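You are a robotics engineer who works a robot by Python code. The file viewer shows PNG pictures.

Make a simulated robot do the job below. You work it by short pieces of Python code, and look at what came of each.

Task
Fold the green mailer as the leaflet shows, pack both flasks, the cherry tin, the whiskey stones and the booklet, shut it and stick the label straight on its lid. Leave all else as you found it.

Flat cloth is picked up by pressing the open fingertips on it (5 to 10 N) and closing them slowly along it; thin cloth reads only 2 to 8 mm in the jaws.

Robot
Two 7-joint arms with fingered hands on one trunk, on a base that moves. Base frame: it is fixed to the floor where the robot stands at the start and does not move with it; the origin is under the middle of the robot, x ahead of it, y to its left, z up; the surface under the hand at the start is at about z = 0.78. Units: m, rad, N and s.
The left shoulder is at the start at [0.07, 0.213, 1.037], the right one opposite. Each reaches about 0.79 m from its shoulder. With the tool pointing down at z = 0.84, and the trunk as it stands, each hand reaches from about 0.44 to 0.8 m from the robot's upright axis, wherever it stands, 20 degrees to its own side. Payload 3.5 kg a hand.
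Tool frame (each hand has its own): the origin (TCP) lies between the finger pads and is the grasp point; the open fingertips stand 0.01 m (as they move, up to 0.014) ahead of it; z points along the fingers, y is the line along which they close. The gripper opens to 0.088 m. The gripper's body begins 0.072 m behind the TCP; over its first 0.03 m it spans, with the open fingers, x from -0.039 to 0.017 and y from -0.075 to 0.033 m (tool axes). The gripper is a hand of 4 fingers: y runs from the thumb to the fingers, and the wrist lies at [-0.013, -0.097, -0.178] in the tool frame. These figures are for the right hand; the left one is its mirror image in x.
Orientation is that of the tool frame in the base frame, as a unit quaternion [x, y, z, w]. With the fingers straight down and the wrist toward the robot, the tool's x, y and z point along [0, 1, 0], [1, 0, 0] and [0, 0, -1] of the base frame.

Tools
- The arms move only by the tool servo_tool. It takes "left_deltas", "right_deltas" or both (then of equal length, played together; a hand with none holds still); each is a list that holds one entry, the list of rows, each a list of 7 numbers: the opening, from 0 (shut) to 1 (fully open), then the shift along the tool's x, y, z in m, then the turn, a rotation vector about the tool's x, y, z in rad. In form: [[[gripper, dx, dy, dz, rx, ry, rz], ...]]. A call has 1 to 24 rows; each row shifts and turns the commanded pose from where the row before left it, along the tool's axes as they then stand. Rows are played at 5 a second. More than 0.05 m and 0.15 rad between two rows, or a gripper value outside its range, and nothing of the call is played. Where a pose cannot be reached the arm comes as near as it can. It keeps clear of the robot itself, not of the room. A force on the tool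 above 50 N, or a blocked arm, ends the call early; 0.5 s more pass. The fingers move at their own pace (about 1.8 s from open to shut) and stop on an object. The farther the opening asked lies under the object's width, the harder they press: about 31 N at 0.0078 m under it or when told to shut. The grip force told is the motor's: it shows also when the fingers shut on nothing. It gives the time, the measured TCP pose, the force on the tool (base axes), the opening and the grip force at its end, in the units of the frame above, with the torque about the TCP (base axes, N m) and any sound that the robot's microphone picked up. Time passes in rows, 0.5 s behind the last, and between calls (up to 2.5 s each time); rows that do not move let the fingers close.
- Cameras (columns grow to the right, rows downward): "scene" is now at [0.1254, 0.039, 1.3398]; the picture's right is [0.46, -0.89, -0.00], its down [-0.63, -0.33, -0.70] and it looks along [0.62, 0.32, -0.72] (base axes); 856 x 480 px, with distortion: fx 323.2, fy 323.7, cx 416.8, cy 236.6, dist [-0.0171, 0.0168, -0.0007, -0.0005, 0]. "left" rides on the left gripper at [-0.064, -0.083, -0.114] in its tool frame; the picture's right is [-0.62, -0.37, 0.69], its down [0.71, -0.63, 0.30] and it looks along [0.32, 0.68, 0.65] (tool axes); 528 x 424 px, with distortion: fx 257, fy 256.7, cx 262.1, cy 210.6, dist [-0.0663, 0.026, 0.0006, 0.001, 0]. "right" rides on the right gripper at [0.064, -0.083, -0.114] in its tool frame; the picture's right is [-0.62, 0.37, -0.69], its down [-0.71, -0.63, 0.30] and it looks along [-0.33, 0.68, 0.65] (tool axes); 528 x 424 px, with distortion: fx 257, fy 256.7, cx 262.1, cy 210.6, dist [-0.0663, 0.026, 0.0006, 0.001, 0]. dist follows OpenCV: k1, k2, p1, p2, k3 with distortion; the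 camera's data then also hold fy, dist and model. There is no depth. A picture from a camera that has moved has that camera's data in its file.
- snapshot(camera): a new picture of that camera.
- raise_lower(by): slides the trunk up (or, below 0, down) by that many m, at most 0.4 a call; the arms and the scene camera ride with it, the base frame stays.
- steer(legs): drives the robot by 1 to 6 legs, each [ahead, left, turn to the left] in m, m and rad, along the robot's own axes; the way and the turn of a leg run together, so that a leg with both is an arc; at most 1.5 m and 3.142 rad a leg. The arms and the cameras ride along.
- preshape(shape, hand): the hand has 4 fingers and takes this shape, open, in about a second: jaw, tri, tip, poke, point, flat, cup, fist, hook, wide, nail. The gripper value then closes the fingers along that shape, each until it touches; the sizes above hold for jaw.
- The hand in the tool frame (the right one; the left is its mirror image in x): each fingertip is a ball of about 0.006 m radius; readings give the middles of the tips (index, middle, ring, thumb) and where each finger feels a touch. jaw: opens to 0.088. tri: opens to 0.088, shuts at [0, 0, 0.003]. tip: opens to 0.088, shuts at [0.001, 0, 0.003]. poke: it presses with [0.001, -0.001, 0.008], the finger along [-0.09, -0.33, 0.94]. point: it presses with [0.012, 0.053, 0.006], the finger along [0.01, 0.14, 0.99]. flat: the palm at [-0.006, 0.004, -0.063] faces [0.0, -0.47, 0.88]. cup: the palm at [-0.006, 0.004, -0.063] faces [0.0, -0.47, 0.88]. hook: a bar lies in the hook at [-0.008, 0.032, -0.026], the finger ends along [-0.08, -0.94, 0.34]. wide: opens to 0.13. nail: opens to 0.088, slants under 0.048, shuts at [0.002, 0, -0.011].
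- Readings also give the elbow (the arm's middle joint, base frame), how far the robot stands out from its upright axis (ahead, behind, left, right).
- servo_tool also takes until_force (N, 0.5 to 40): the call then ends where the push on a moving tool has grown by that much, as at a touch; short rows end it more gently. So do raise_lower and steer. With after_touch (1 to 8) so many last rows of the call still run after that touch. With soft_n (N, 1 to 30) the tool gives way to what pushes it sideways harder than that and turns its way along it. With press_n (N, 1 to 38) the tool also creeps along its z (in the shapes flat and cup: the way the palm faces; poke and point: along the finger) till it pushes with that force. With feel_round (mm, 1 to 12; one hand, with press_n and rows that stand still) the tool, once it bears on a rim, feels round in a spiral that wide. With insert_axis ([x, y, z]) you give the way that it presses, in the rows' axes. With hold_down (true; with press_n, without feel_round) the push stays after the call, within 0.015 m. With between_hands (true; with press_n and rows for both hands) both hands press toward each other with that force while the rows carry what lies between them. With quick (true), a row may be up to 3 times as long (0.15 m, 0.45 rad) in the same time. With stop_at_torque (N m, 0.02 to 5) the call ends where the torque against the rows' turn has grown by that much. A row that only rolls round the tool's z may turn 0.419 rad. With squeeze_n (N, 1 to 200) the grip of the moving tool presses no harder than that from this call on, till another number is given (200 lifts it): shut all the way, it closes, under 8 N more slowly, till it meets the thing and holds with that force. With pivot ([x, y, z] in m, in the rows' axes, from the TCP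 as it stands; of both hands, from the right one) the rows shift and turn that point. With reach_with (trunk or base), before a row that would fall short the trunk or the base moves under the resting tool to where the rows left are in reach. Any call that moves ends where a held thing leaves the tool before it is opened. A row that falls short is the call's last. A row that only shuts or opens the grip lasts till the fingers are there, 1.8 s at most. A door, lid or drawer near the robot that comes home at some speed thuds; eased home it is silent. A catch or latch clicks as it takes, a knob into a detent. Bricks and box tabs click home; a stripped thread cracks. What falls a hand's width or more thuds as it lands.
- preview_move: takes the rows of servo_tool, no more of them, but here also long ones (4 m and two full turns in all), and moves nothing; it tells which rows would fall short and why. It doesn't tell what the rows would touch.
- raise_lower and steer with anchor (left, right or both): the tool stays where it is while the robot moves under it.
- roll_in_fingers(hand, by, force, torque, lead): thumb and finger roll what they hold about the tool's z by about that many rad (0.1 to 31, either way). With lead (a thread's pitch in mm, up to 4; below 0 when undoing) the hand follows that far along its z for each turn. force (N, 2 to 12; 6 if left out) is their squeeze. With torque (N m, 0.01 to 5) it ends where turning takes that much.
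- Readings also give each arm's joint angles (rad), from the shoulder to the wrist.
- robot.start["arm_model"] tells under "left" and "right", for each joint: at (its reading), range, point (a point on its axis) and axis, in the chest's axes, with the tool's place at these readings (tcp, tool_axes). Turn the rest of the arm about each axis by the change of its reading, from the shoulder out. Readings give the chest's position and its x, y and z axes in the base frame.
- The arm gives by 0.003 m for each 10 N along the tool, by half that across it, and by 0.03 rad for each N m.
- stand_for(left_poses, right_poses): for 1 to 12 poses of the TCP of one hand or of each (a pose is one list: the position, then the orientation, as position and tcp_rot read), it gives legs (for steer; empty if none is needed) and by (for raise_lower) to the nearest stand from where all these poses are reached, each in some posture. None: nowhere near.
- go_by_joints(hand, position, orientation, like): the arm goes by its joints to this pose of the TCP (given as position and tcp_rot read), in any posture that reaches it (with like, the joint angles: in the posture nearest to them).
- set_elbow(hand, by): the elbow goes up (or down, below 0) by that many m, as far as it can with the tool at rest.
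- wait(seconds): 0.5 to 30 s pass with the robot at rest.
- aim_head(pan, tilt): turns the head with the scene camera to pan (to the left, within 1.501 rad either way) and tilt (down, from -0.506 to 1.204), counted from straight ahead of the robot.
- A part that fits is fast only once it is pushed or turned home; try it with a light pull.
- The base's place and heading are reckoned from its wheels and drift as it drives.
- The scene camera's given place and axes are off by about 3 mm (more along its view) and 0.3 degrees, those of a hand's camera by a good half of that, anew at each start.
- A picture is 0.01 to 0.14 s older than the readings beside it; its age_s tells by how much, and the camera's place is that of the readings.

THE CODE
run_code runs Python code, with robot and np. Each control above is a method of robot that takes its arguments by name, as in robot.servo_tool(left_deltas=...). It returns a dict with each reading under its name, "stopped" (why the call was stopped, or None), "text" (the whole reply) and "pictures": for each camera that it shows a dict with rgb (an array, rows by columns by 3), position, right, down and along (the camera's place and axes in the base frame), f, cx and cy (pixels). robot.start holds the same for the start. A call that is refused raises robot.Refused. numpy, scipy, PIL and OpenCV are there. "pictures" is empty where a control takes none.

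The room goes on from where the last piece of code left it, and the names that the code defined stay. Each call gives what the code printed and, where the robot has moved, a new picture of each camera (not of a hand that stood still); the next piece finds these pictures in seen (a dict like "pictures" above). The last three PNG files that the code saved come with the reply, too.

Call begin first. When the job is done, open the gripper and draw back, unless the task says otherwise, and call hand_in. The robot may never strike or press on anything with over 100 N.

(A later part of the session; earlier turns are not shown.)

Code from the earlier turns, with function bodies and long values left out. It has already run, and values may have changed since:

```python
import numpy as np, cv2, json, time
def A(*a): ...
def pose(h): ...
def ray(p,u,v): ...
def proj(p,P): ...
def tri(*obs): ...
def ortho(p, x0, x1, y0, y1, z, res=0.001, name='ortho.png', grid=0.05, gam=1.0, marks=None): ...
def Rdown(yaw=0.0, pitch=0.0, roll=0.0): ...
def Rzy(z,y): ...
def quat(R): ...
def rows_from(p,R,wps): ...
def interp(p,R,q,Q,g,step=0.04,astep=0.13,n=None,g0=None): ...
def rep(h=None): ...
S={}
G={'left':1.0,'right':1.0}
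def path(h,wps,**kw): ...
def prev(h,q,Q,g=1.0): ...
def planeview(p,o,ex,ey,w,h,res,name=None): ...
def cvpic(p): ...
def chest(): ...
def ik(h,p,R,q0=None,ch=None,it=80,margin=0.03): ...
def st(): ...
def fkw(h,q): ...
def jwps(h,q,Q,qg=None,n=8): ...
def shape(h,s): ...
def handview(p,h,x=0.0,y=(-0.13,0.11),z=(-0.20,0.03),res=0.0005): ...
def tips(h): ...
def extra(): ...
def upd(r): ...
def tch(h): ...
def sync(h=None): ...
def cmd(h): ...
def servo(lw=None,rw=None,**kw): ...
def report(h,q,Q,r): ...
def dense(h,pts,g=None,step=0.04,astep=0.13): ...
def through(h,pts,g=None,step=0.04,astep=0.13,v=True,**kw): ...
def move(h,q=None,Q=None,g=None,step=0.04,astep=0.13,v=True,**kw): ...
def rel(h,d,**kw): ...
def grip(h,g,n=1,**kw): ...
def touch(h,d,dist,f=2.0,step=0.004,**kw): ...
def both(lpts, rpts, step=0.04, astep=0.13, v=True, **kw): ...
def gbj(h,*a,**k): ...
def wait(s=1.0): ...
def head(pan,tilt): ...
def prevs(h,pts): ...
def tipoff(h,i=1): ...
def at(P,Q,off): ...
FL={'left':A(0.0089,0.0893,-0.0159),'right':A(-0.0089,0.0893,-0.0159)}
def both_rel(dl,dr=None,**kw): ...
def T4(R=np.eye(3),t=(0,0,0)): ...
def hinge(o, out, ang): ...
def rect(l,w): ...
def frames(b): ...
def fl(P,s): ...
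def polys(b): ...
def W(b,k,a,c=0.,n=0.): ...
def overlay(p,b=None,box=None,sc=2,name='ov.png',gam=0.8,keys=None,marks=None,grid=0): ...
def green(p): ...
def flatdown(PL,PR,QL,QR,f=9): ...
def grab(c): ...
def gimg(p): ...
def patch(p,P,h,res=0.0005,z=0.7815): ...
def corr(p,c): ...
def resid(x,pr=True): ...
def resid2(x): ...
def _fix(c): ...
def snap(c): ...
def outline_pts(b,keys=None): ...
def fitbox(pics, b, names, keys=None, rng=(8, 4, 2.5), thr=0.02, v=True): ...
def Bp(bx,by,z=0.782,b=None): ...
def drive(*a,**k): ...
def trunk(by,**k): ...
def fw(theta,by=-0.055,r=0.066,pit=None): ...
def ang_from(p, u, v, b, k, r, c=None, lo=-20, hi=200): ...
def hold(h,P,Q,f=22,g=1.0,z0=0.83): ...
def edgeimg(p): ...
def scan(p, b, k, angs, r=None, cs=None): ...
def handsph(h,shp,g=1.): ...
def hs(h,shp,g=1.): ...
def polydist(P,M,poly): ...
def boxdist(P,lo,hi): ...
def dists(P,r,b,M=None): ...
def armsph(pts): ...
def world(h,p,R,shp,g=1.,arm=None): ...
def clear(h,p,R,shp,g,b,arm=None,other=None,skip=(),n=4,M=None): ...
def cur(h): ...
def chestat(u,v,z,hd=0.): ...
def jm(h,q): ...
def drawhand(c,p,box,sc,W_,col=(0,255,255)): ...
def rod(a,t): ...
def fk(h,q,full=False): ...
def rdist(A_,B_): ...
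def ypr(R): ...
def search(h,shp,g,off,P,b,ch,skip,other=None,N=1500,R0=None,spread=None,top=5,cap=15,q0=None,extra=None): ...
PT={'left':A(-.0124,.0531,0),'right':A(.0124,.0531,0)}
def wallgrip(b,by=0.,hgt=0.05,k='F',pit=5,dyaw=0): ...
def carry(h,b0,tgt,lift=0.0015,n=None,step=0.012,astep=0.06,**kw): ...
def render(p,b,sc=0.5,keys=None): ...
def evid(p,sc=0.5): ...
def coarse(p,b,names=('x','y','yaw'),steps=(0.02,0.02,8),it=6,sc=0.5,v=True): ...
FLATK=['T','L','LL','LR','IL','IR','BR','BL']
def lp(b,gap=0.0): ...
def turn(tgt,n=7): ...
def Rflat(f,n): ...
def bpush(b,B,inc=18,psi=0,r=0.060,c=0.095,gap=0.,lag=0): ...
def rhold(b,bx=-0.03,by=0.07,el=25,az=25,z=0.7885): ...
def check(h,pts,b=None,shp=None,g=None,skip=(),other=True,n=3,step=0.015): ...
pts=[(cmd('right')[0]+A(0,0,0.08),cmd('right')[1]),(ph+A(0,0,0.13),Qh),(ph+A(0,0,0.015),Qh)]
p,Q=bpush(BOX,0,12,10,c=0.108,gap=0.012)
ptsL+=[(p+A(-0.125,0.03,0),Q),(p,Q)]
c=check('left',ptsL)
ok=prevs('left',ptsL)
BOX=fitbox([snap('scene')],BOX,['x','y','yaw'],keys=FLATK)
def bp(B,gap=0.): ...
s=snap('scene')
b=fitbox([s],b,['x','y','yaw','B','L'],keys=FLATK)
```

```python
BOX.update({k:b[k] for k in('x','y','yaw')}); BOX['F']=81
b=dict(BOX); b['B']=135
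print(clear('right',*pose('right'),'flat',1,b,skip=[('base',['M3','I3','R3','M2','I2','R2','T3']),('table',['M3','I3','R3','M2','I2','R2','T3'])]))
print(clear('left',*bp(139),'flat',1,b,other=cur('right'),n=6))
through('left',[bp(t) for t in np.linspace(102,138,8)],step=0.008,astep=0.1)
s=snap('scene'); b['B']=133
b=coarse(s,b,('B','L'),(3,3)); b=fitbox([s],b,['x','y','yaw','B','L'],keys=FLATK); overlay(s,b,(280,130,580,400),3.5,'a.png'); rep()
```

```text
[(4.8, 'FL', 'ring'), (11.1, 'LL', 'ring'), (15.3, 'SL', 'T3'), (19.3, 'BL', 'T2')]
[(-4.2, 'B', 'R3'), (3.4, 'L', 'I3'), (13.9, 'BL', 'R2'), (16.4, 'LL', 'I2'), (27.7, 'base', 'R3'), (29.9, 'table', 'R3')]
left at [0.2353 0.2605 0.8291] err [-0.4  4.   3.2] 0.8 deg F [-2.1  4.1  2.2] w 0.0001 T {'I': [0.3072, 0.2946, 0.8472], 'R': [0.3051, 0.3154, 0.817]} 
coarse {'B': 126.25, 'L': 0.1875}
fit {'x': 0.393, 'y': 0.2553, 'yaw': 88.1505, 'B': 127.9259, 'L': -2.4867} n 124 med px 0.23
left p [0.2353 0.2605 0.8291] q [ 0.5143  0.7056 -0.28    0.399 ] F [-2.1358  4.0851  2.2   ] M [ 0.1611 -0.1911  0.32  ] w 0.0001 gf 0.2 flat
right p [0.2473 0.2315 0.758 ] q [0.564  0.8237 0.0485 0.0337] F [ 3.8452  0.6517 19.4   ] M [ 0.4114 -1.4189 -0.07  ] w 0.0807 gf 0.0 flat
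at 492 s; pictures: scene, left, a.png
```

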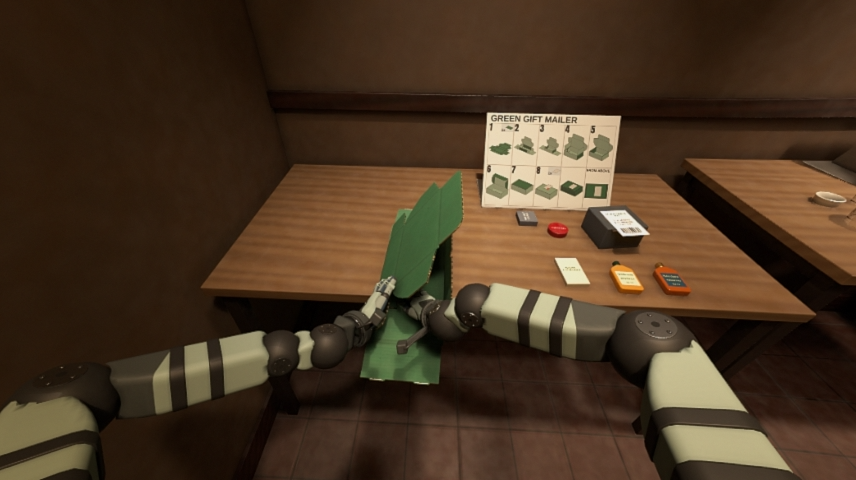

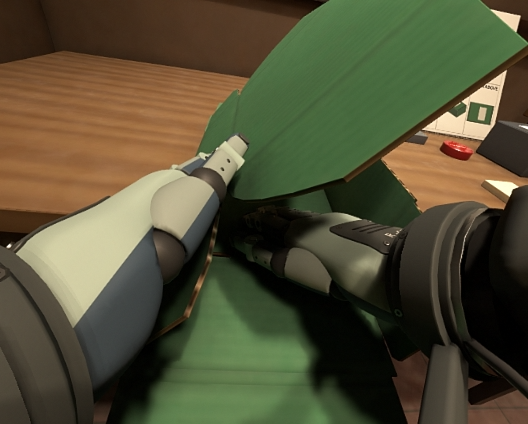

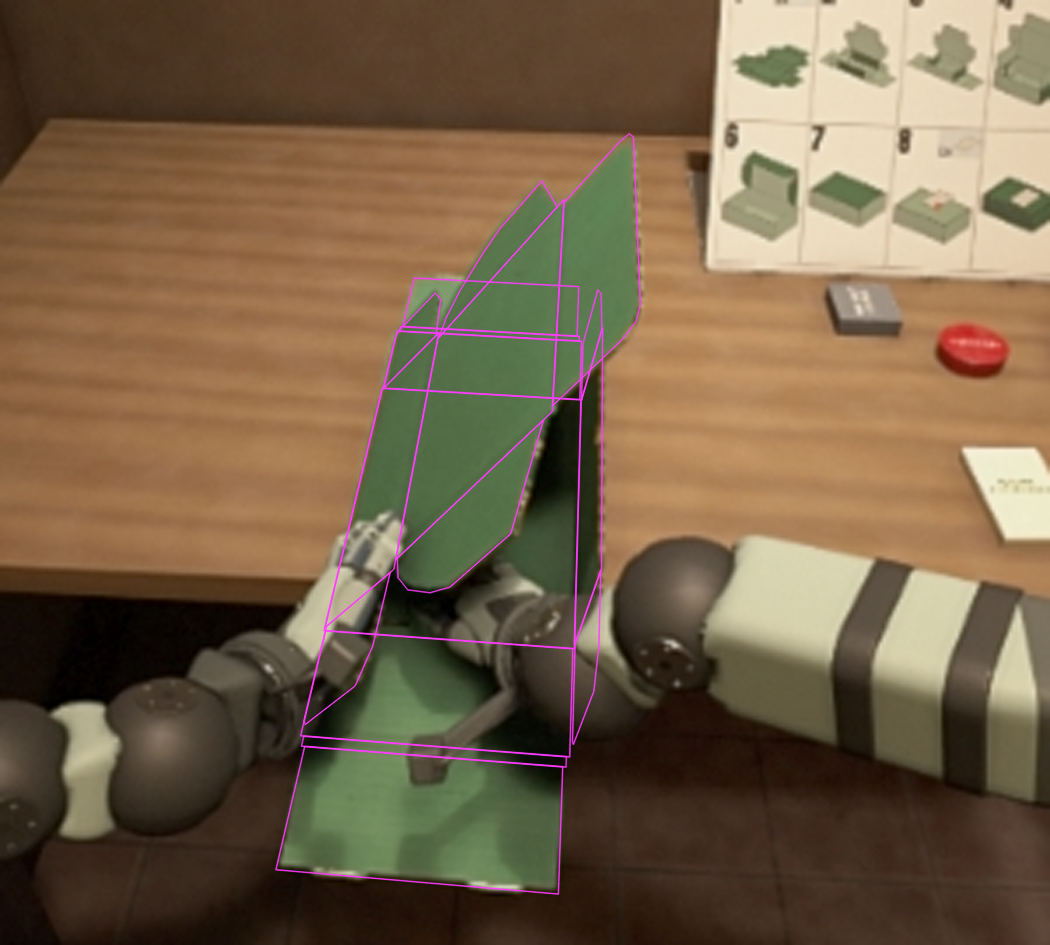

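```python
through('left',[bp(t) for t in (142,146)],step=0.006,astep=0.1)
s=snap('scene'); b.update(B=133,L=0); b=fitbox([s],b,['x','y','yaw','B'],keys=FLATK); rep()
through('left',[bp(t) for t in np.linspace(140,75,10)],step=0.01,astep=0.1)
s=snap('scene'); b.update(B=90,L=0); b=coarse(s,b,('B',),(3,)); b=fitbox([s],b,['x','y','yaw','B'],keys=FLATK); overlay(s,b,(220,100,520,400),3.5,'a.png')
```

```text
left at [0.2355 0.2543 0.8171] err [-0.1  3.2  3.7] 1.2 deg F [-1.4  5.6  4.1] w 0.0001 T {'M': [0.3149, 0.2975, 0.8245], 'R': [0.3033, 0.3103, 0.8121]} 
fit {'x': 0.3922, 'y': 0.2552, 'yaw': 88.2073, 'B': 135.0648} n 136 med px 0.45
left p [0.2355 0.2543 0.8171] q [ 0.5395  0.7245 -0.2257  0.3648] F [-1.3861  5.5542  4.1   ] M [ 0.2361 -0.3111  0.37  ] w 0.0001 gf 0.1 flat
right p [0.2472 0.232  0.7591] q [0.564  0.8237 0.0485 0.0337] F [ 5.2169  1.2587 19.    ] M [ 0.4346 -1.4961 -0.1   ] w 0.0 gf 0.0 flat
left at [0.2367 0.3321 0.8698] err [-1.3  0.1  0.1] 0.3 deg F [-0.7 -0.2  0.2] w 0.0001  
coarse {'B': 98.25}
fit {'x': 0.3936, 'y': 0.2552, 'yaw': 88.2422, 'B': 97.6452} n 196 med px 0.60
at 497 s; pictures: scene, right, left, a.png
```

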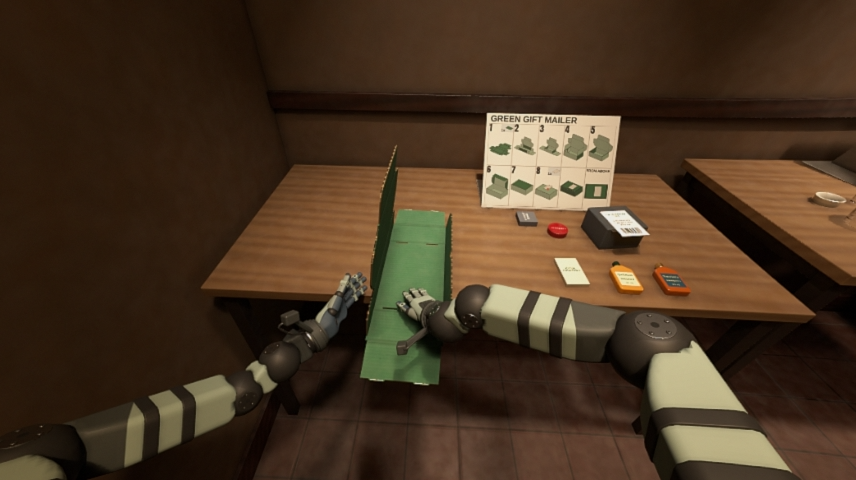

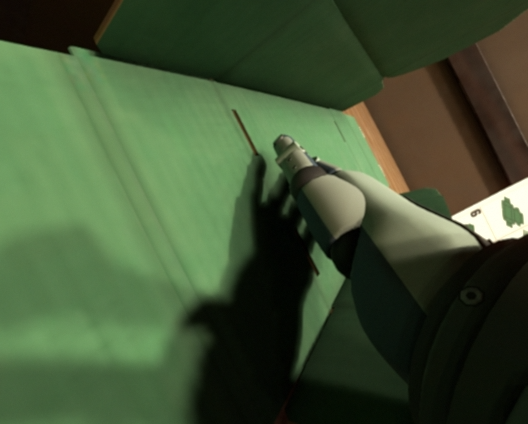

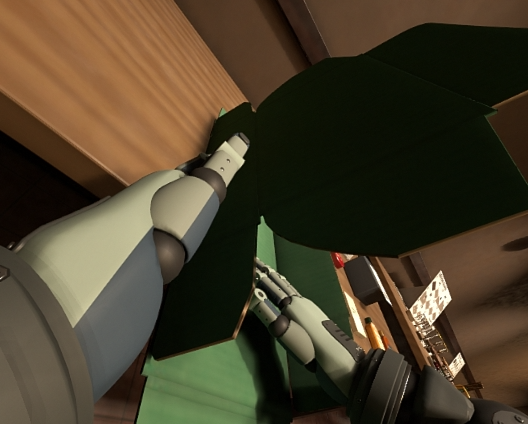

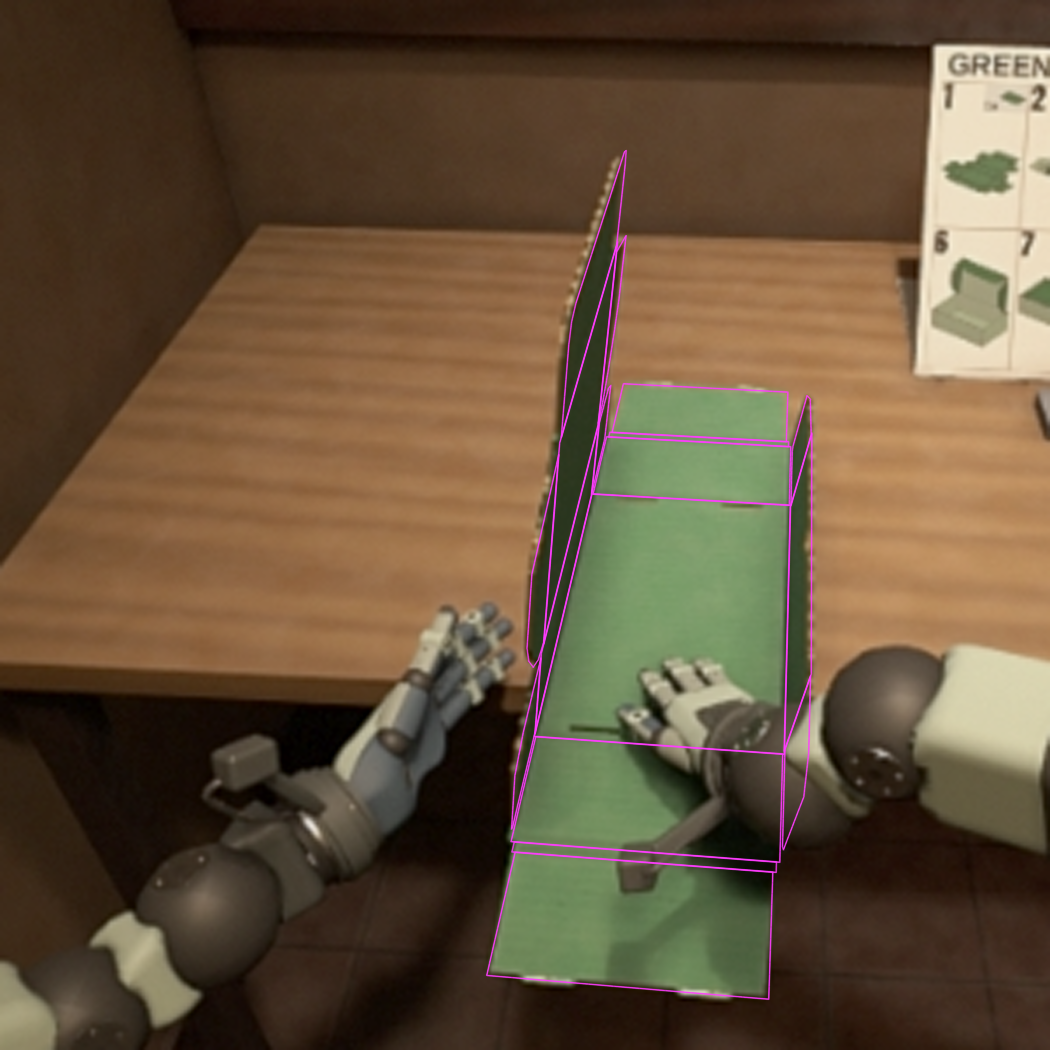

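```python
BOX.update({k:b[k] for k in('x','y','yaw','B')})
def fhold(h,P,el,az):
    e,a=np.radians(el),np.radians(az); Q=Rflat(A(np.cos(e)*np.cos(a),np.cos(e)*np.sin(a),-np.sin(e)),[0,0,-1]); return at([P[0],P[1],0.7885],Q,FL[h]),Q
def press(h,f=20):
    touch(h,[0,0,-1],0.03,2.0,step=0.003,v=False)
    r=grip(h,G[h],n=10,press_n=f,hold_down=True); report(h,*cmd(h),r)
def unpress(h,d=0.04):
    p,R=cmd(h); path(h,interp(p,R,p+A(0,0,d),R,G[h],0.015)); sync(h)
unpress('right',0.035)
pr,Rr=cmd('right')
ptsR=[(pr+A(0,0,0.09),Rr),(A(0.27,0.02,0.93),Rdown(60,5))]
if check('right',ptsR)>3: through('right',ptsR)
shape('right','nail')
pl,Ql=fhold('left',Bp(0.02,0.045),35,0)
p0,Q0=cmd('left')
ptsL=[(p0+A(-0.13,0.04,0.02),Q0),(pl+A(-0.14,0.08,0.10),Rflat([0.9,0,-0.4],[0,-0.7,-0.7])),(pl+A(-0.12,0,0.10),Ql),(pl+A(0,0,0.015),Ql)]
c=check('left',ptsL); ok=prevs('left',ptsL)
```

```text
check right [(31.1, 'base', 'M3'), (33.3, 'table', 'M3'), (33.6, 'FL', 'palm')] ik 0.000 [ 1.85  0.7   1.37  1.2   0.93 -0.53 -1.88]
right at [0.2732 0.0193 0.9264] err [ 3.2 -0.7 -3.6] 1.2 deg F [ 0.8 -0.9 -0.3] w 0.0  
check left [(6.7, 'LL', 'R3'), (15.4, 'base', 'M3'), (17.6, 'table', 'M3')] ik 0.000 [ 1.66  0.29  1.19  1.5   0.93  0.58 -0.43]
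at 502 s; pictures: scene, right
```

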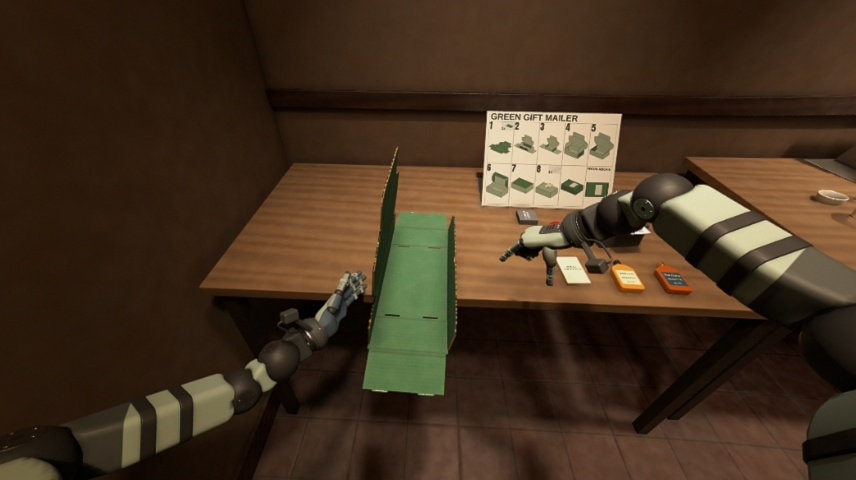

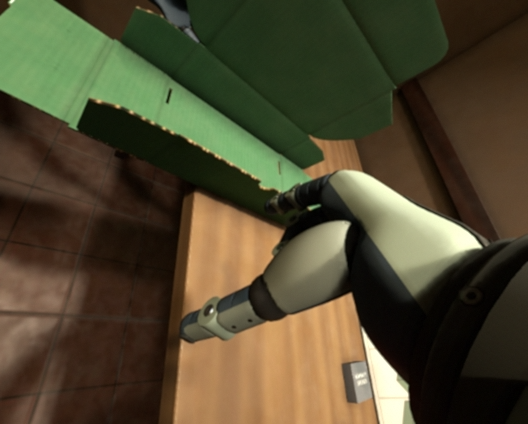

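```python
sync()
s=snap('scene'); b=coarse(s,BOX,('x','y','yaw','B'),(.01,.005,2,2)); BOX=fitbox([s,snap('right')],b,['x','y','yaw','B','F']); overlay(s,BOX,(300,120,540,410),3.5,'a.png')
def press(h,f=18,v=True):
    touch(h,[0,0,-1],0.03,1.5,step=0.003,v=False); z0=cmd(h)[0][2]
    for i in range(5):
        F=S[h+'_contact_force'][2]
        if F>f-2.5: break
        rel(h,[0,0,-min(0.006,(f-F)/2200)],step=0.002,v=False)
    if v: report(h,*cmd(h),{'stopped':None})
def unpress(h,d=0.04):
    p,R=cmd(h); path(h,interp(p,R,p+A(0,0,0.016),R,G[h],0.004)+interp(p+A(0,0,0.016),R,p+A(0,0,d+0.01),R,G[h],0.02))
```

```text
coarse {'x': 0.377, 'y': 0.2505, 'yaw': 89.7422, 'B': 98.2702}
fit {'x': 0.3729, 'y': 0.2492, 'yaw': 88.8594, 'B': 97.6791, 'F': 80.668} n 391 med px 0.73
at 502 s; pictures: a.png
```

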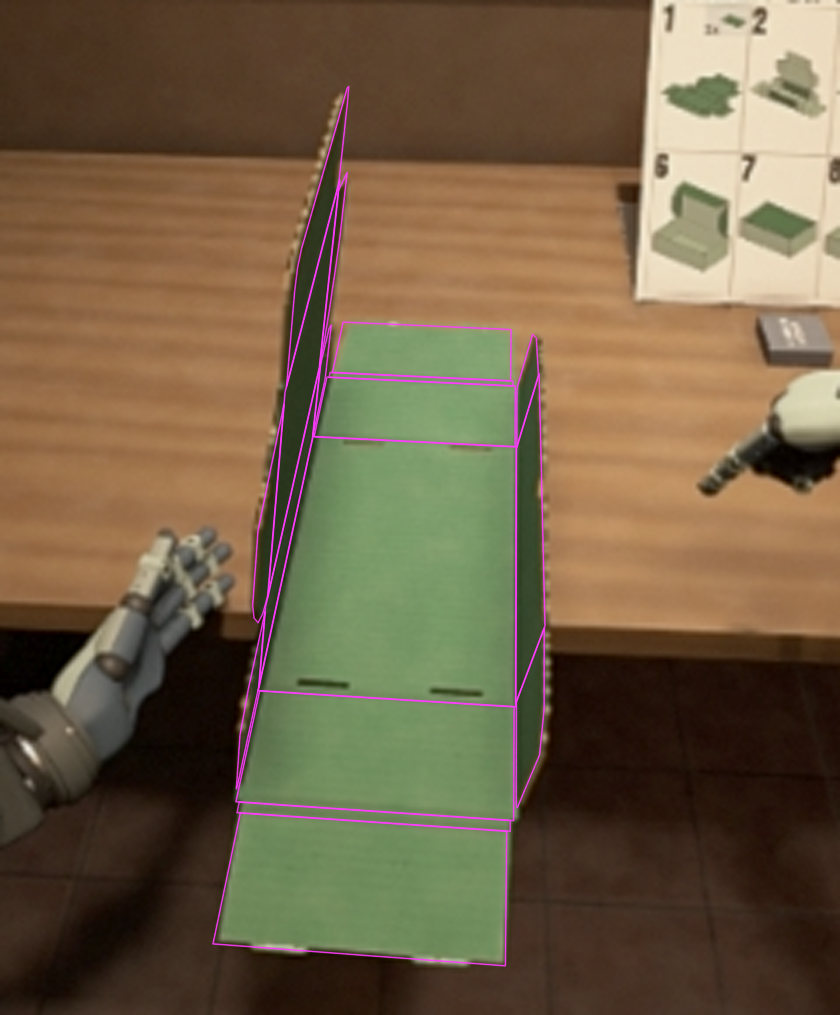

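```python
p0,Q0=cmd('left')
ptsL=[(p0+A(-0.06,0.07,0.04),Q0),(at([0.22,0.47,0.93],Rflat([0.9,0,-0.4],[0,-0.7,-0.7]),FL['left']),Rflat([0.9,0,-0.4],[0,-0.7,-0.7]))]
if check('left',ptsL)>5 and prevs('left',ptsL): through('left',ptsL)
shape('right','jaw')
trunk(0.07); drive(-0.24,0.21,0.0); head(0.05,0.80)
s=snap('scene'); BOX=fitbox([s,snap('right')],BOX,['x','y','yaw','B','F'])
p,Q=wallgrip(BOX,-0.0,hgt=0.055,pit=5)
pts=[(p+A(0,-0.01,0.07),Q),(p,Q)]
check('right',pts,g=0.4)
through('right',pts[:1],g=0.4); through('right',pts[1:],step=0.015,until_force=3)
grip('right',0.0,squeeze_n=25); print(S['right_touch'])
b=carry('right',BOX,dict(x=0.425,y=0.25,yaw=BOX['yaw']),lift=0.001,step=0.008)
grip('right',0.4)
s=snap('scene'); b=coarse(s,b,('x','y','yaw'),(.01,.005,2)); BOX=fitbox([s,snap('right')],b,['x','y','yaw','B','F'])
```

```text
check left [(37.6, 'B', 'R3'), (42.5, 'table', 'R3'), (46.1, 'L', 'M3')] ik 0.000 [ 1.48  1.3   1.73  2.39  0.87  0.71 -0.03]
left at [0.1494 0.4129 0.9162] err [-1.9  1.1  0.6] 0.6 deg F [-0.1  0.7 -0.4] w 0.0001  
left p [0.2426 0.4125 0.9859] q [ 0.4849  0.7925 -0.1464  0.3397] F [-0.1049  0.4347 -0.1   ] M [-0.024 -0.015  0.01 ] w 0.0001 gf 0.0 flat
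right p [0.364  0.0196 0.9961] q [0.258  0.9654 0.037  0.0022] F [-0.0749  0.1199  0.    ] M [-0.0292  0.0067 -0.02  ] w 0.0856 gf 0.1 jaw
base [-0.2428  0.2116 -0.0019] chest [-0.2405  0.2094  1.14  ] out [0.664, 0.265, 0.555, 0.446] elb [-0.0676  0.7009  1.1371] [ 0.0656 -0.1685  1.2033]
qL [1.497, 1.311, 1.71, 2.412, 0.871, 0.719, -0.014] qR [1.847, 0.689, 1.382, 1.18, 0.955, -0.539, -1.892]
fit {'x': 0.37, 'y': 0.2486, 'yaw': 88.6281, 'B': 97.4816, 'F': 81.4331} n 417 med px 0.73
check right [(15.6, 'F', 'I3'), (43.8, 'table', 'T3'), (46.2, 'base', 'I3')] ik 0.000 [ 1.52  0.12  1.09  0.57  0.63 -0.94 -2.2 ]
right at [0.3679 0.1487 0.9057] err [0.1 1.3 0.3] 0.2 deg F [-0.2  0.5  0.7] w 0.0371  
right at [0.3677 0.1562 0.8377] err [-0.1 -1.2  2.3] 0.2 deg F [ 1.1  0.6 -0.2] w 0.0356  
[[0.0034, 0.0014, 0.0034], [-0.0094, 0.0004, 0.0032], [-0.0229, -0.0009, 0.0003], [0.0003, -0.0012, 0.0003]]
right hand would fall short: row 1, 2 (row 1: the arm is stretched; short by 0.004 m and 0.0 rad; no clear posture reaches the last pose from here; it does with the base 0.1 m ahead and 0.0 to the left; it does with the tool turned by [0.105, -0.506, -0.052] rad about the base axes; with reach_with the robot looks for a place from which the rows are in reach)
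coarse {'x': 0.385, 'y': 0.2511, 'yaw': 82.3781}
fit {'x': 0.3826, 'y': 0.2461, 'yaw': 80.37, 'B': 96.927, 'F': 84.2059} n 321 med px 0.64
at 522 s; pictures: scene, right, left
```

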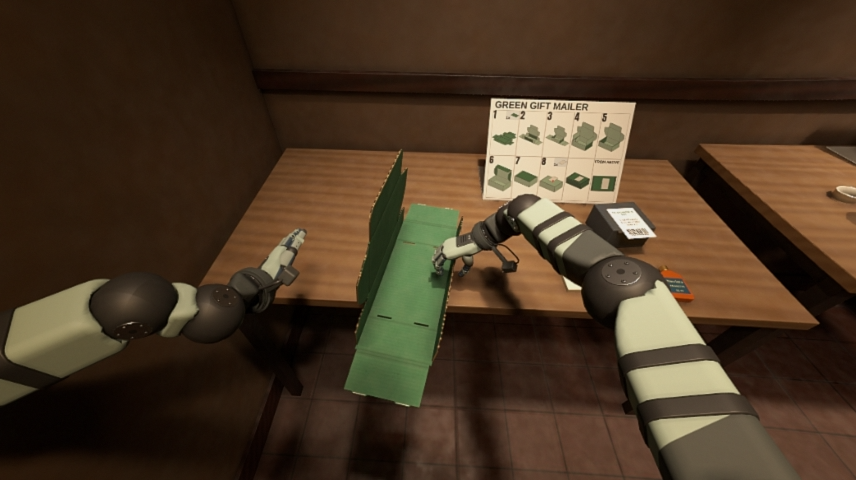

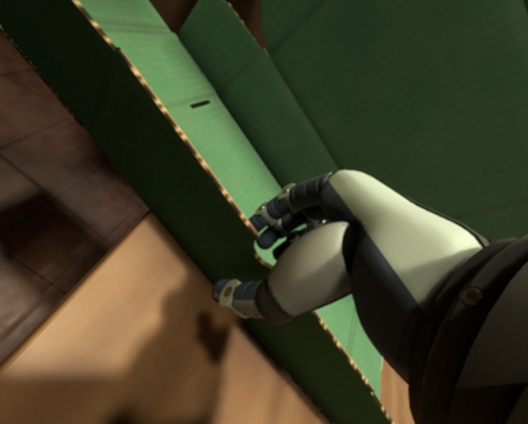

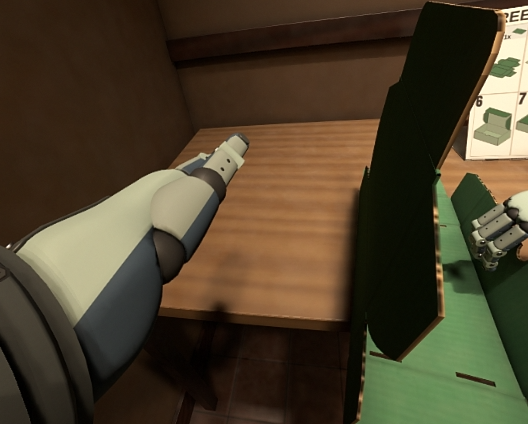

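```python
rel('right',[0,-0.01,0.07],step=0.02)
rel('right',[-0.08,-0.03,0.02])
drive(-0.13,0.21,0.0); head(0.05,0.92)
s=snap('scene'); BOX=fitbox([s,snap('right')],BOX,['x','y','yaw','B','F'])
p,Q=wallgrip(BOX,-0.0,hgt=0.055,pit=5)
pts=[(p+A(0,-0.01,0.07),Q),(p,Q)]
check('right',pts,g=0.4)
through('right',pts[:1],g=0.4); through('right',pts[1:],step=0.015,until_force=3)
grip('right',0.0,squeeze_n=10); print(S['right_touch'])
s=snap('scene'); BOX=fitbox([s],BOX,['x','y','yaw'])
b=carry('right',BOX,dict(x=0.43,y=0.25,yaw=88),lift=0.001,step=0.008)
s=snap('scene'); b=coarse(s,b,('x','y','yaw'),(.01,.005,2)); BOX=fitbox([s,snap('right')],b,['x','y','yaw','B','F'])
```

```text
right at [0.3685 0.147  0.9074] err [ 0.7 -0.4  2. ] 0.3 deg F [ 0.   0.  -0.3] w 0.0349  
right at [0.2898 0.1169 0.9267] err [ 2.  -0.5  1.3] 0.3 deg F [-0.2 -0.3 -0.7] w 0.0349  
left p [0.3531 0.4108 0.9853] q [ 0.4847  0.7929 -0.1453  0.3396] F [ 0.1798 -0.5547  0.4   ] M [0.0165 0.027  0.01  ] w 0.0001 gf 0.1 flat
right p [0.3999 0.1155 0.9264] q [ 0.0132  0.9991  0.0413 -0.0003] F [-0.105  -0.8994 -0.5   ] M [0.012  0.0075 0.02  ] w 0.0349 gf 0.2 jaw
base [-0.1346  0.207  -0.0019] chest [-0.1297  0.2082  1.1369] out [0.592, 0.265, 0.555, 0.433] elb [0.0448 0.6962 1.1367] [ 0.1914 -0.154   1.1729]
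qL [1.508, 1.309, 1.716, 2.412, 0.888, 0.712, 0.0] qR [1.745, 0.62, 1.332, 1.417, 0.824, -0.607, -2.077]
fit {'x': 0.381, 'y': 0.2463, 'yaw': 80.4808, 'B': 96.8988, 'F': 83.8771} n 337 med px 0.54
check right [(14.9, 'F', 'I3'), (44.1, 'table', 'T3'), (46.5, 'base', 'I3')] ik 0.000 [ 1.52  0.62  1.35  1.59  0.65 -0.25 -1.94]
right at [0.3662 0.1489 0.9058] err [-0.1  0.3  0.1] 0.1 deg F [0.1 0.1 1.2] w 0.0349  
right at [0.3664 0.1604 0.8355] err [ 0.1  1.8 -0.2] 0.1 deg F [ 0.7 -0.3  0.1] w 0.0349  
[[0.0047, -0.0004, 0.0037], [-0.0107, 0.0, 0.0038], [-0.0227, -0.0006, 0.001], [0.0002, -0.0029, 0.0025]]
fit {'x': 0.3822, 'y': 0.2472, 'yaw': 80.5012} n 217 med px 0.67
right at [0.4257 0.1613 0.8361] err [-0.1  1.2 -0.6] 0.2 deg F [-0.  -0.6  0.4] w 0.0001 T {'I': [0.4213, 0.1625, 0.8328], 'M': [0.4336, 0.1614, 0.8319], 'R': [0.4482, 0.1582, 0.8363], 'T': [0.4258, 0.1582, 0.8338]} 
coarse {'x': 0.4403, 'y': 0.2542, 'yaw': 85.125}
fit {'x': 0.436, 'y': 0.251, 'yaw': 83.7683, 'B': 96.1301, 'F': 80.3448} n 322 med px 0.67
at 538 s; pictures: scene, right, left
```

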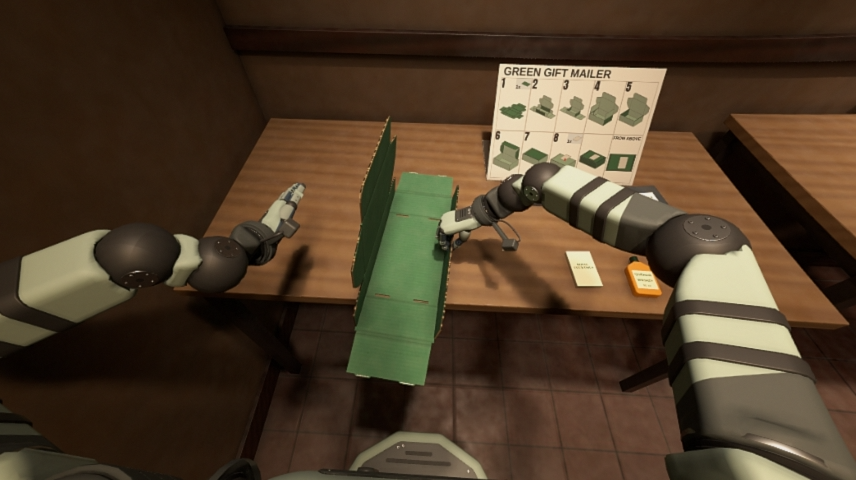

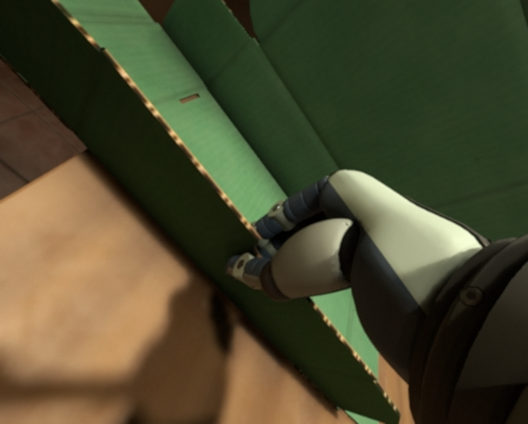

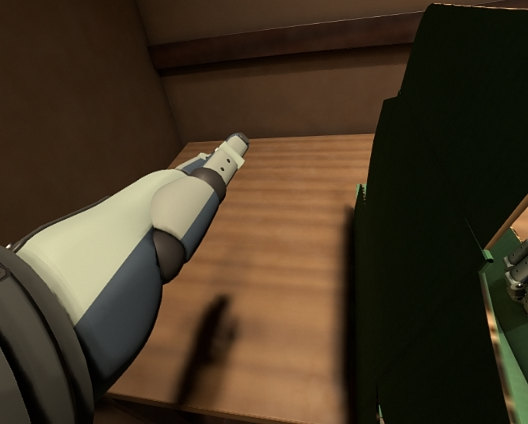

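```python
pl,Ql=fhold('left',Bp(0.018,0.075),52,0)
Qs=Rflat([0.25,-0.25,-0.94],[-0.7,0.0,-0.3]); Qs=fhold('left',Bp(0,0),70,-25)[1]
ptsL=[(at([0.30,0.47,0.90],Qs,FL['left']),Qs),(at([0.21,0.40,0.88],Qs,FL['left']),Qs),(at([0.21,0.30,0.885],Qs,FL['left']),Qs),(at([0.24,0.27,0.87],Ql,FL['left']),Ql),(pl+A(0,0,0.015),Ql)]
c=check('left',ptsL); ok=prevs('left',ptsL)
```

```text
check left [(15.5, 'base', 'M3'), (17.7, 'table', 'M3'), (24.1, 'LL', 'ring')] ik 0.034 [1.72 0.26 1.08 2.06 1.19 0.52 0.2 ]
left hand would fall short: row 2, 3, 4, 5 (row 2: joint 4 at its end (1 is at the shoulder); short by 0.046 m and 0.0 rad; another posture of the arm reaches the last pose; with reach_with the robot looks for a place from which the rows are in reach)
at 538 s; pictures: scene
```

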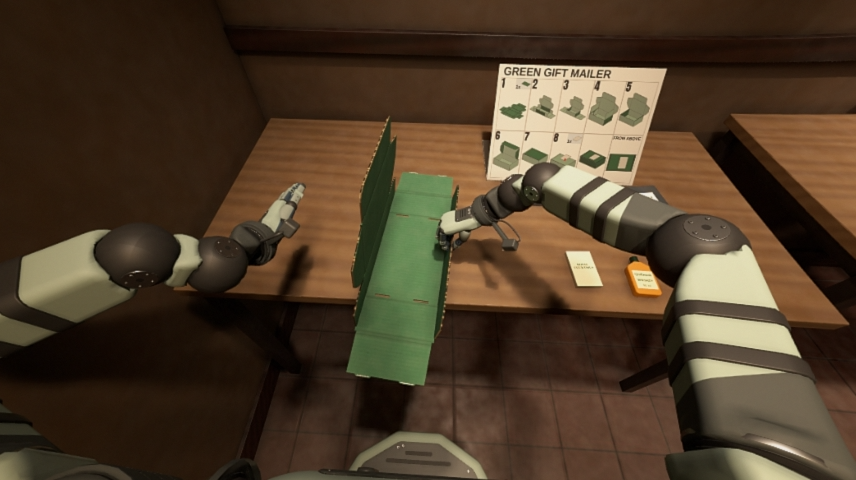

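```python
r=upd(robot.steer(legs=[[-0.02,-0.05,0],[0,0,0.35]],anchor='right')); wait(1.5); sync(); st(); head(-0.2,0.92)
s=snap('scene'); b=coarse(s,BOX,('x','y','yaw'),(.005,.005,1)); BOX=fitbox([s,snap('right')],b,['x','y','yaw','B','F'])
pl,Ql=fhold('left',Bp(0.018,0.075),52,0)
ptsL=[(at([0.26,0.47,0.90],Qs,FL['left']),Qs),(at([0.21,0.40,0.88],Qs,FL['left']),Qs),(at([0.21,0.30,0.885],Qs,FL['left']),Qs),(at([0.24,0.27,0.87],Ql,FL['left']),Ql),(pl+A(0,0,0.015),Ql)]
c=check('left',ptsL); ok=prevs('left',ptsL)
```

```text
left p [0.2354 0.5169 0.9852] q [ 0.3381  0.8652 -0.0834  0.3608] F [ 0.0974 -0.0225  0.    ] M [0.0262 0.0247 0.    ] w 0.0001 gf 0.2 flat
right p [0.4253 0.1623 0.837 ] q [0.0152 0.9989 0.0442 0.001 ] F [ 0.4048  0.4197 -0.6   ] M [ 0.0172 -0.0142  0.01  ] w 0.0001 gf 10.8 jaw
base [-0.1517  0.1568  0.3501] chest [-0.15    0.1595  1.1316] out [0.587, 0.265, 0.554, 0.492] elb [-0.1532  0.6806  1.1336] [ 0.2562 -0.1389  1.1253]
qL [1.527, 1.302, 1.726, 2.414, 0.923, 0.696, 0.028] qR [1.587, 0.874, 1.272, 1.471, 0.63, -0.41, -2.007]
coarse {'x': 0.446, 'y': 0.2585, 'yaw': 82.7683}
fit {'x': 0.4403, 'y': 0.251, 'yaw': 80.3338, 'B': 94.782, 'F': 81.1148} n 353 med px 0.73
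check left [(15.5, 'base', 'M3'), (17.7, 'table', 'M3'), (34.8, 'LL', 'ring')] ik 0.000 [ 1.61  0.11  1.27  1.7   1.12  0.43 -0.37]
at 546 s; pictures: scene, left
```

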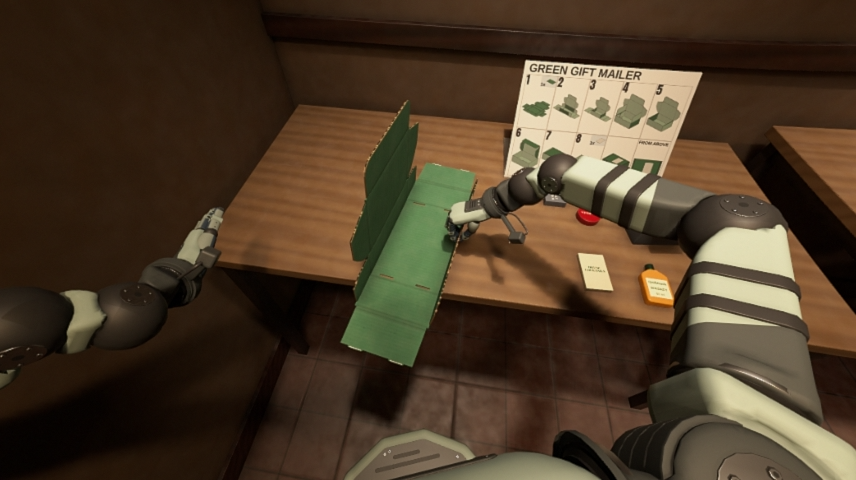

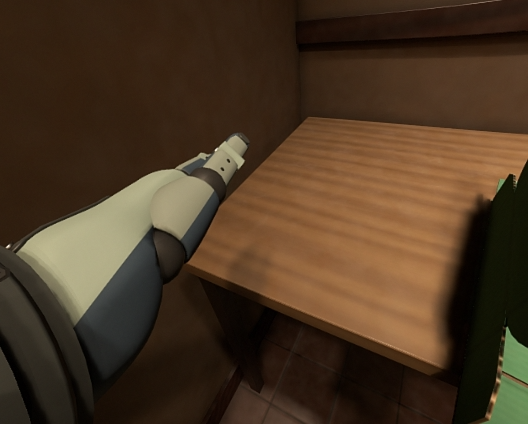

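```python
through('left',ptsL); press('left',18)
grip('right',0.4)
s=snap('scene'); r=snap('right'); l=snap('left')
BOX=fitbox([s,r,l],BOX,['x','y','yaw','B','L','F','FL','FR','BL','BR','LL','LR','T'])
overlay(s,BOX,(300,90,540,380),3.5,'a.png'); overlay(l,BOX,(0,0,528,424),2,'b.png'); overlay(r,BOX,(0,0,528,424),2,'c.png')
```

```text
left at [0.2784 0.2731 0.8048] err [-0.3  0.6 -0. ] 0.5 deg F [-0.2  0.4 -0.3] w 0.0001  
   >> stopped in row 8 (left hand) : the force on the tool changed by as much as was asked; the commanded pose now lies on the row's line, as far along as the tool got
left at [0.2794 0.2713 0.7792] err [ 1.8 -1.   6.4] 2.9 deg F [-4.3  1.1 17.8] w 0.0001 T {'M': [0.3712, 0.2798, 0.7813]} 
fit {'x': 0.4433, 'y': 0.2483, 'yaw': 78.9236, 'B': 94.9383, 'L': -1.0238, 'F': 80.8981, 'FL': -0.1401, 'FR': 0.3193, 'BL': 0.0709, 'BR': -0.217, 'LL': 2.9881, 'LR': -1.5295, 'T': 2.6271} n 370 med px 0.52
at 562 s; pictures: scene, right, left, a.png, b.png, c.png
```

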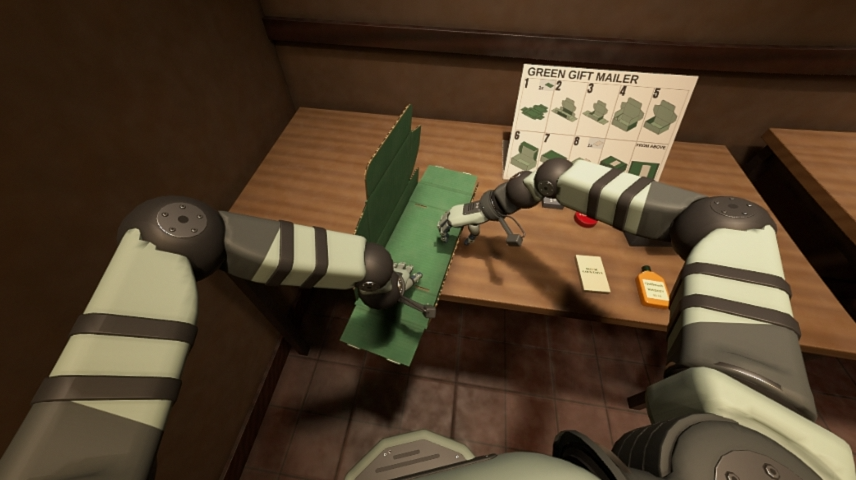

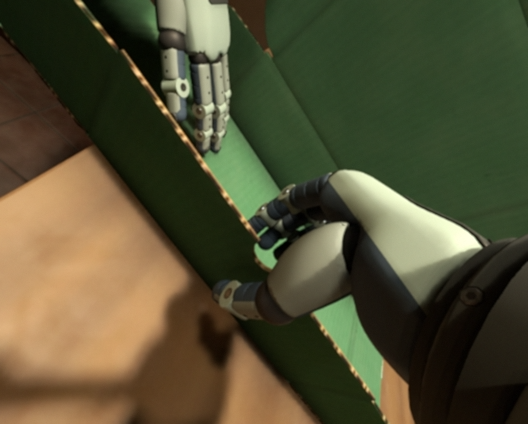

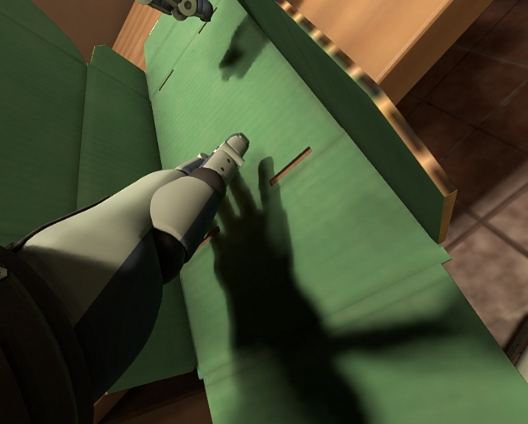

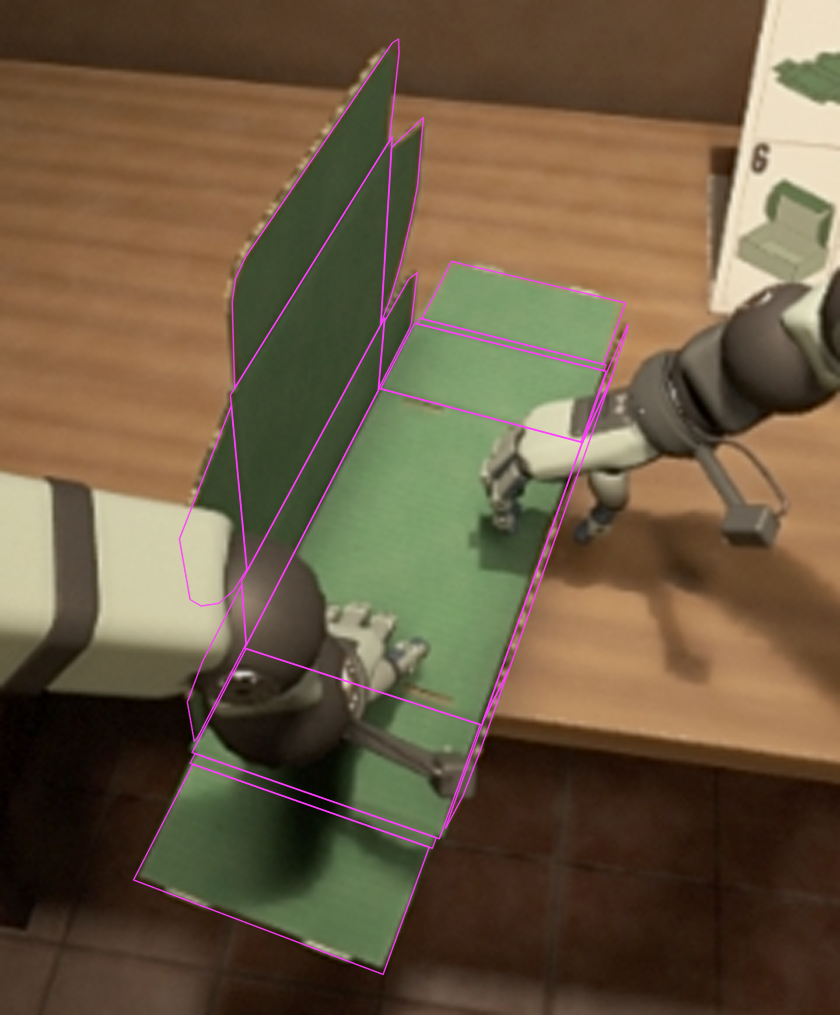

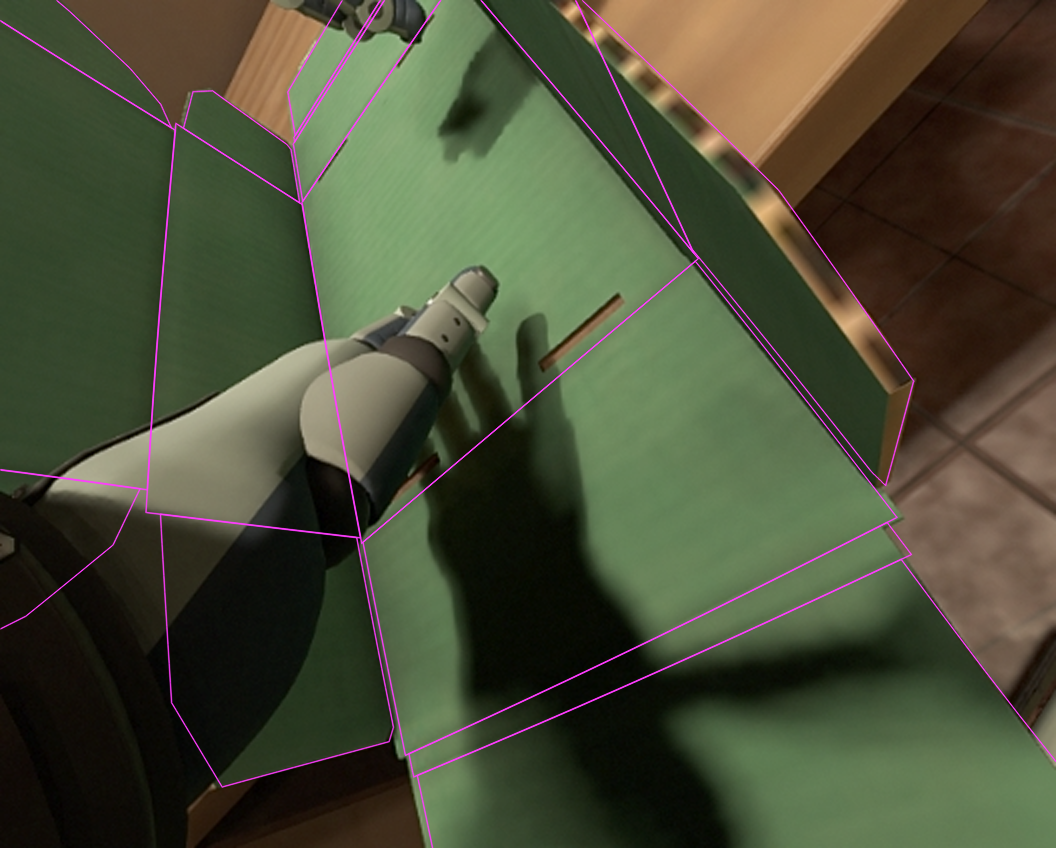

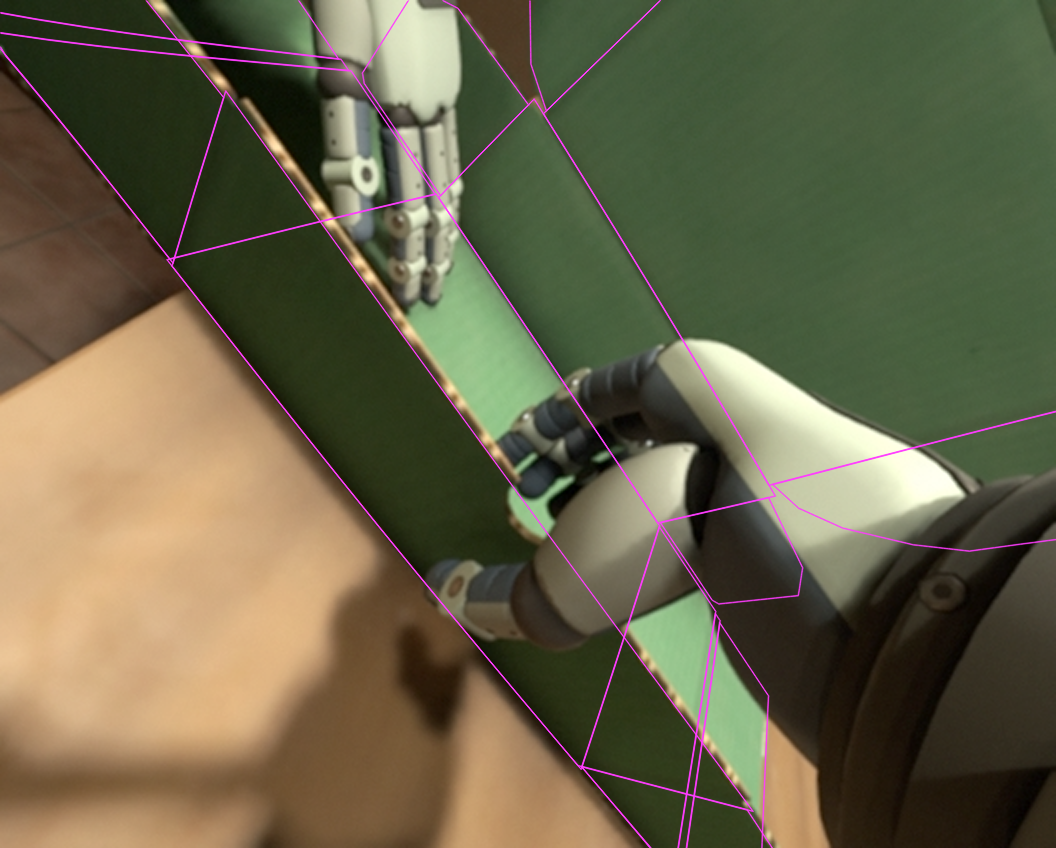

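```python
BOX.update(L=0,FL=0,FR=0,BL=0,BR=0,LL=0,LR=0,T=0,B=95,F=82)
rel('right',[0,-0.005,0.06],step=0.02); rel('right',[0,-0.06,0.01]); shape('right','point')
def fp(F,gap=0.,by=0.07,r=0.062):
    bb=dict(BOX); bb['F']=F; Q=Rdown(BOX['yaw']-8,np.interp(F,[80,135],[35,15])); return at(W(bb,'F',r,-by,-0.007-gap),Q,PT['right']),Q
pts=[(fp(82,0.02)[0]+A(0,0,0.04),fp(82)[1]),fp(82,0.01)]
check('right',pts); b=dict(BOX); b['F']=135
print(clear('right',*fp(135),'point',1,b,other=cur('left')),clear('left',*pose('left'),'flat',1,b,skip=[('base',['M3','I3','R3']),('table',['M3','I3','R3'])]))
through('right',pts)
through('right',[fp(t) for t in np.linspace(85,120,7)],step=0.008)
s=snap('scene'); b['F']=116; b=fitbox([s],b,['x','y','yaw'],keys=['T','LL','LR','IL','IR']); print(scan(snap('right'),b,'F',np.arange(90,140,.5)))
```

```text
right at [0.4251 0.1593 0.8974] err [-0.2  2.   0.4] 0.2 deg F [ 0.  -0.3  0.3] w 0.0357  
right at [0.4243 0.0986 0.9074] err [-1.   1.3  0.4] 0.1 deg F [ 0.4 -0.1  0.1] w 0.0357  
check right [(9.9, 'F', 'I3'), (44.3, 'table', 'M2'), (49.8, 'FL', 'I3')] ik 0.000 [ 1.17  1.29  1.16  1.85 -0.3  -0.28 -2.01]
[(-0.1, 'F', 'I3'), (27.8, 'other', 'I3'), (41.6, 'base', 'I3'), (43.8, 'table', 'I3')] [(-8.0, 'FL', 'T2'), (-7.7, 'F', 'T2'), (9.4, 'base', 'M2'), (11.6, 'table', 'M2')]
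right at [0.3519 0.1121 0.8101] err [ 0.8  2.4 -0. ] 0.3 deg F [0.4 0.6 0.3] w 0.0805  
right at [0.3605 0.1537 0.8197] err [1.6 0.  0.1] 0.2 deg F [-0.2 -3.2  1.2] w 0.0805 T {'I': [0.3626, 0.2107, 0.8347]} 
fit {'x': 0.4442, 'y': 0.2497, 'yaw': 79.2696} n 132 med px 0.40
(106.5, 0.001)
at 570 s; pictures: scene, right
```

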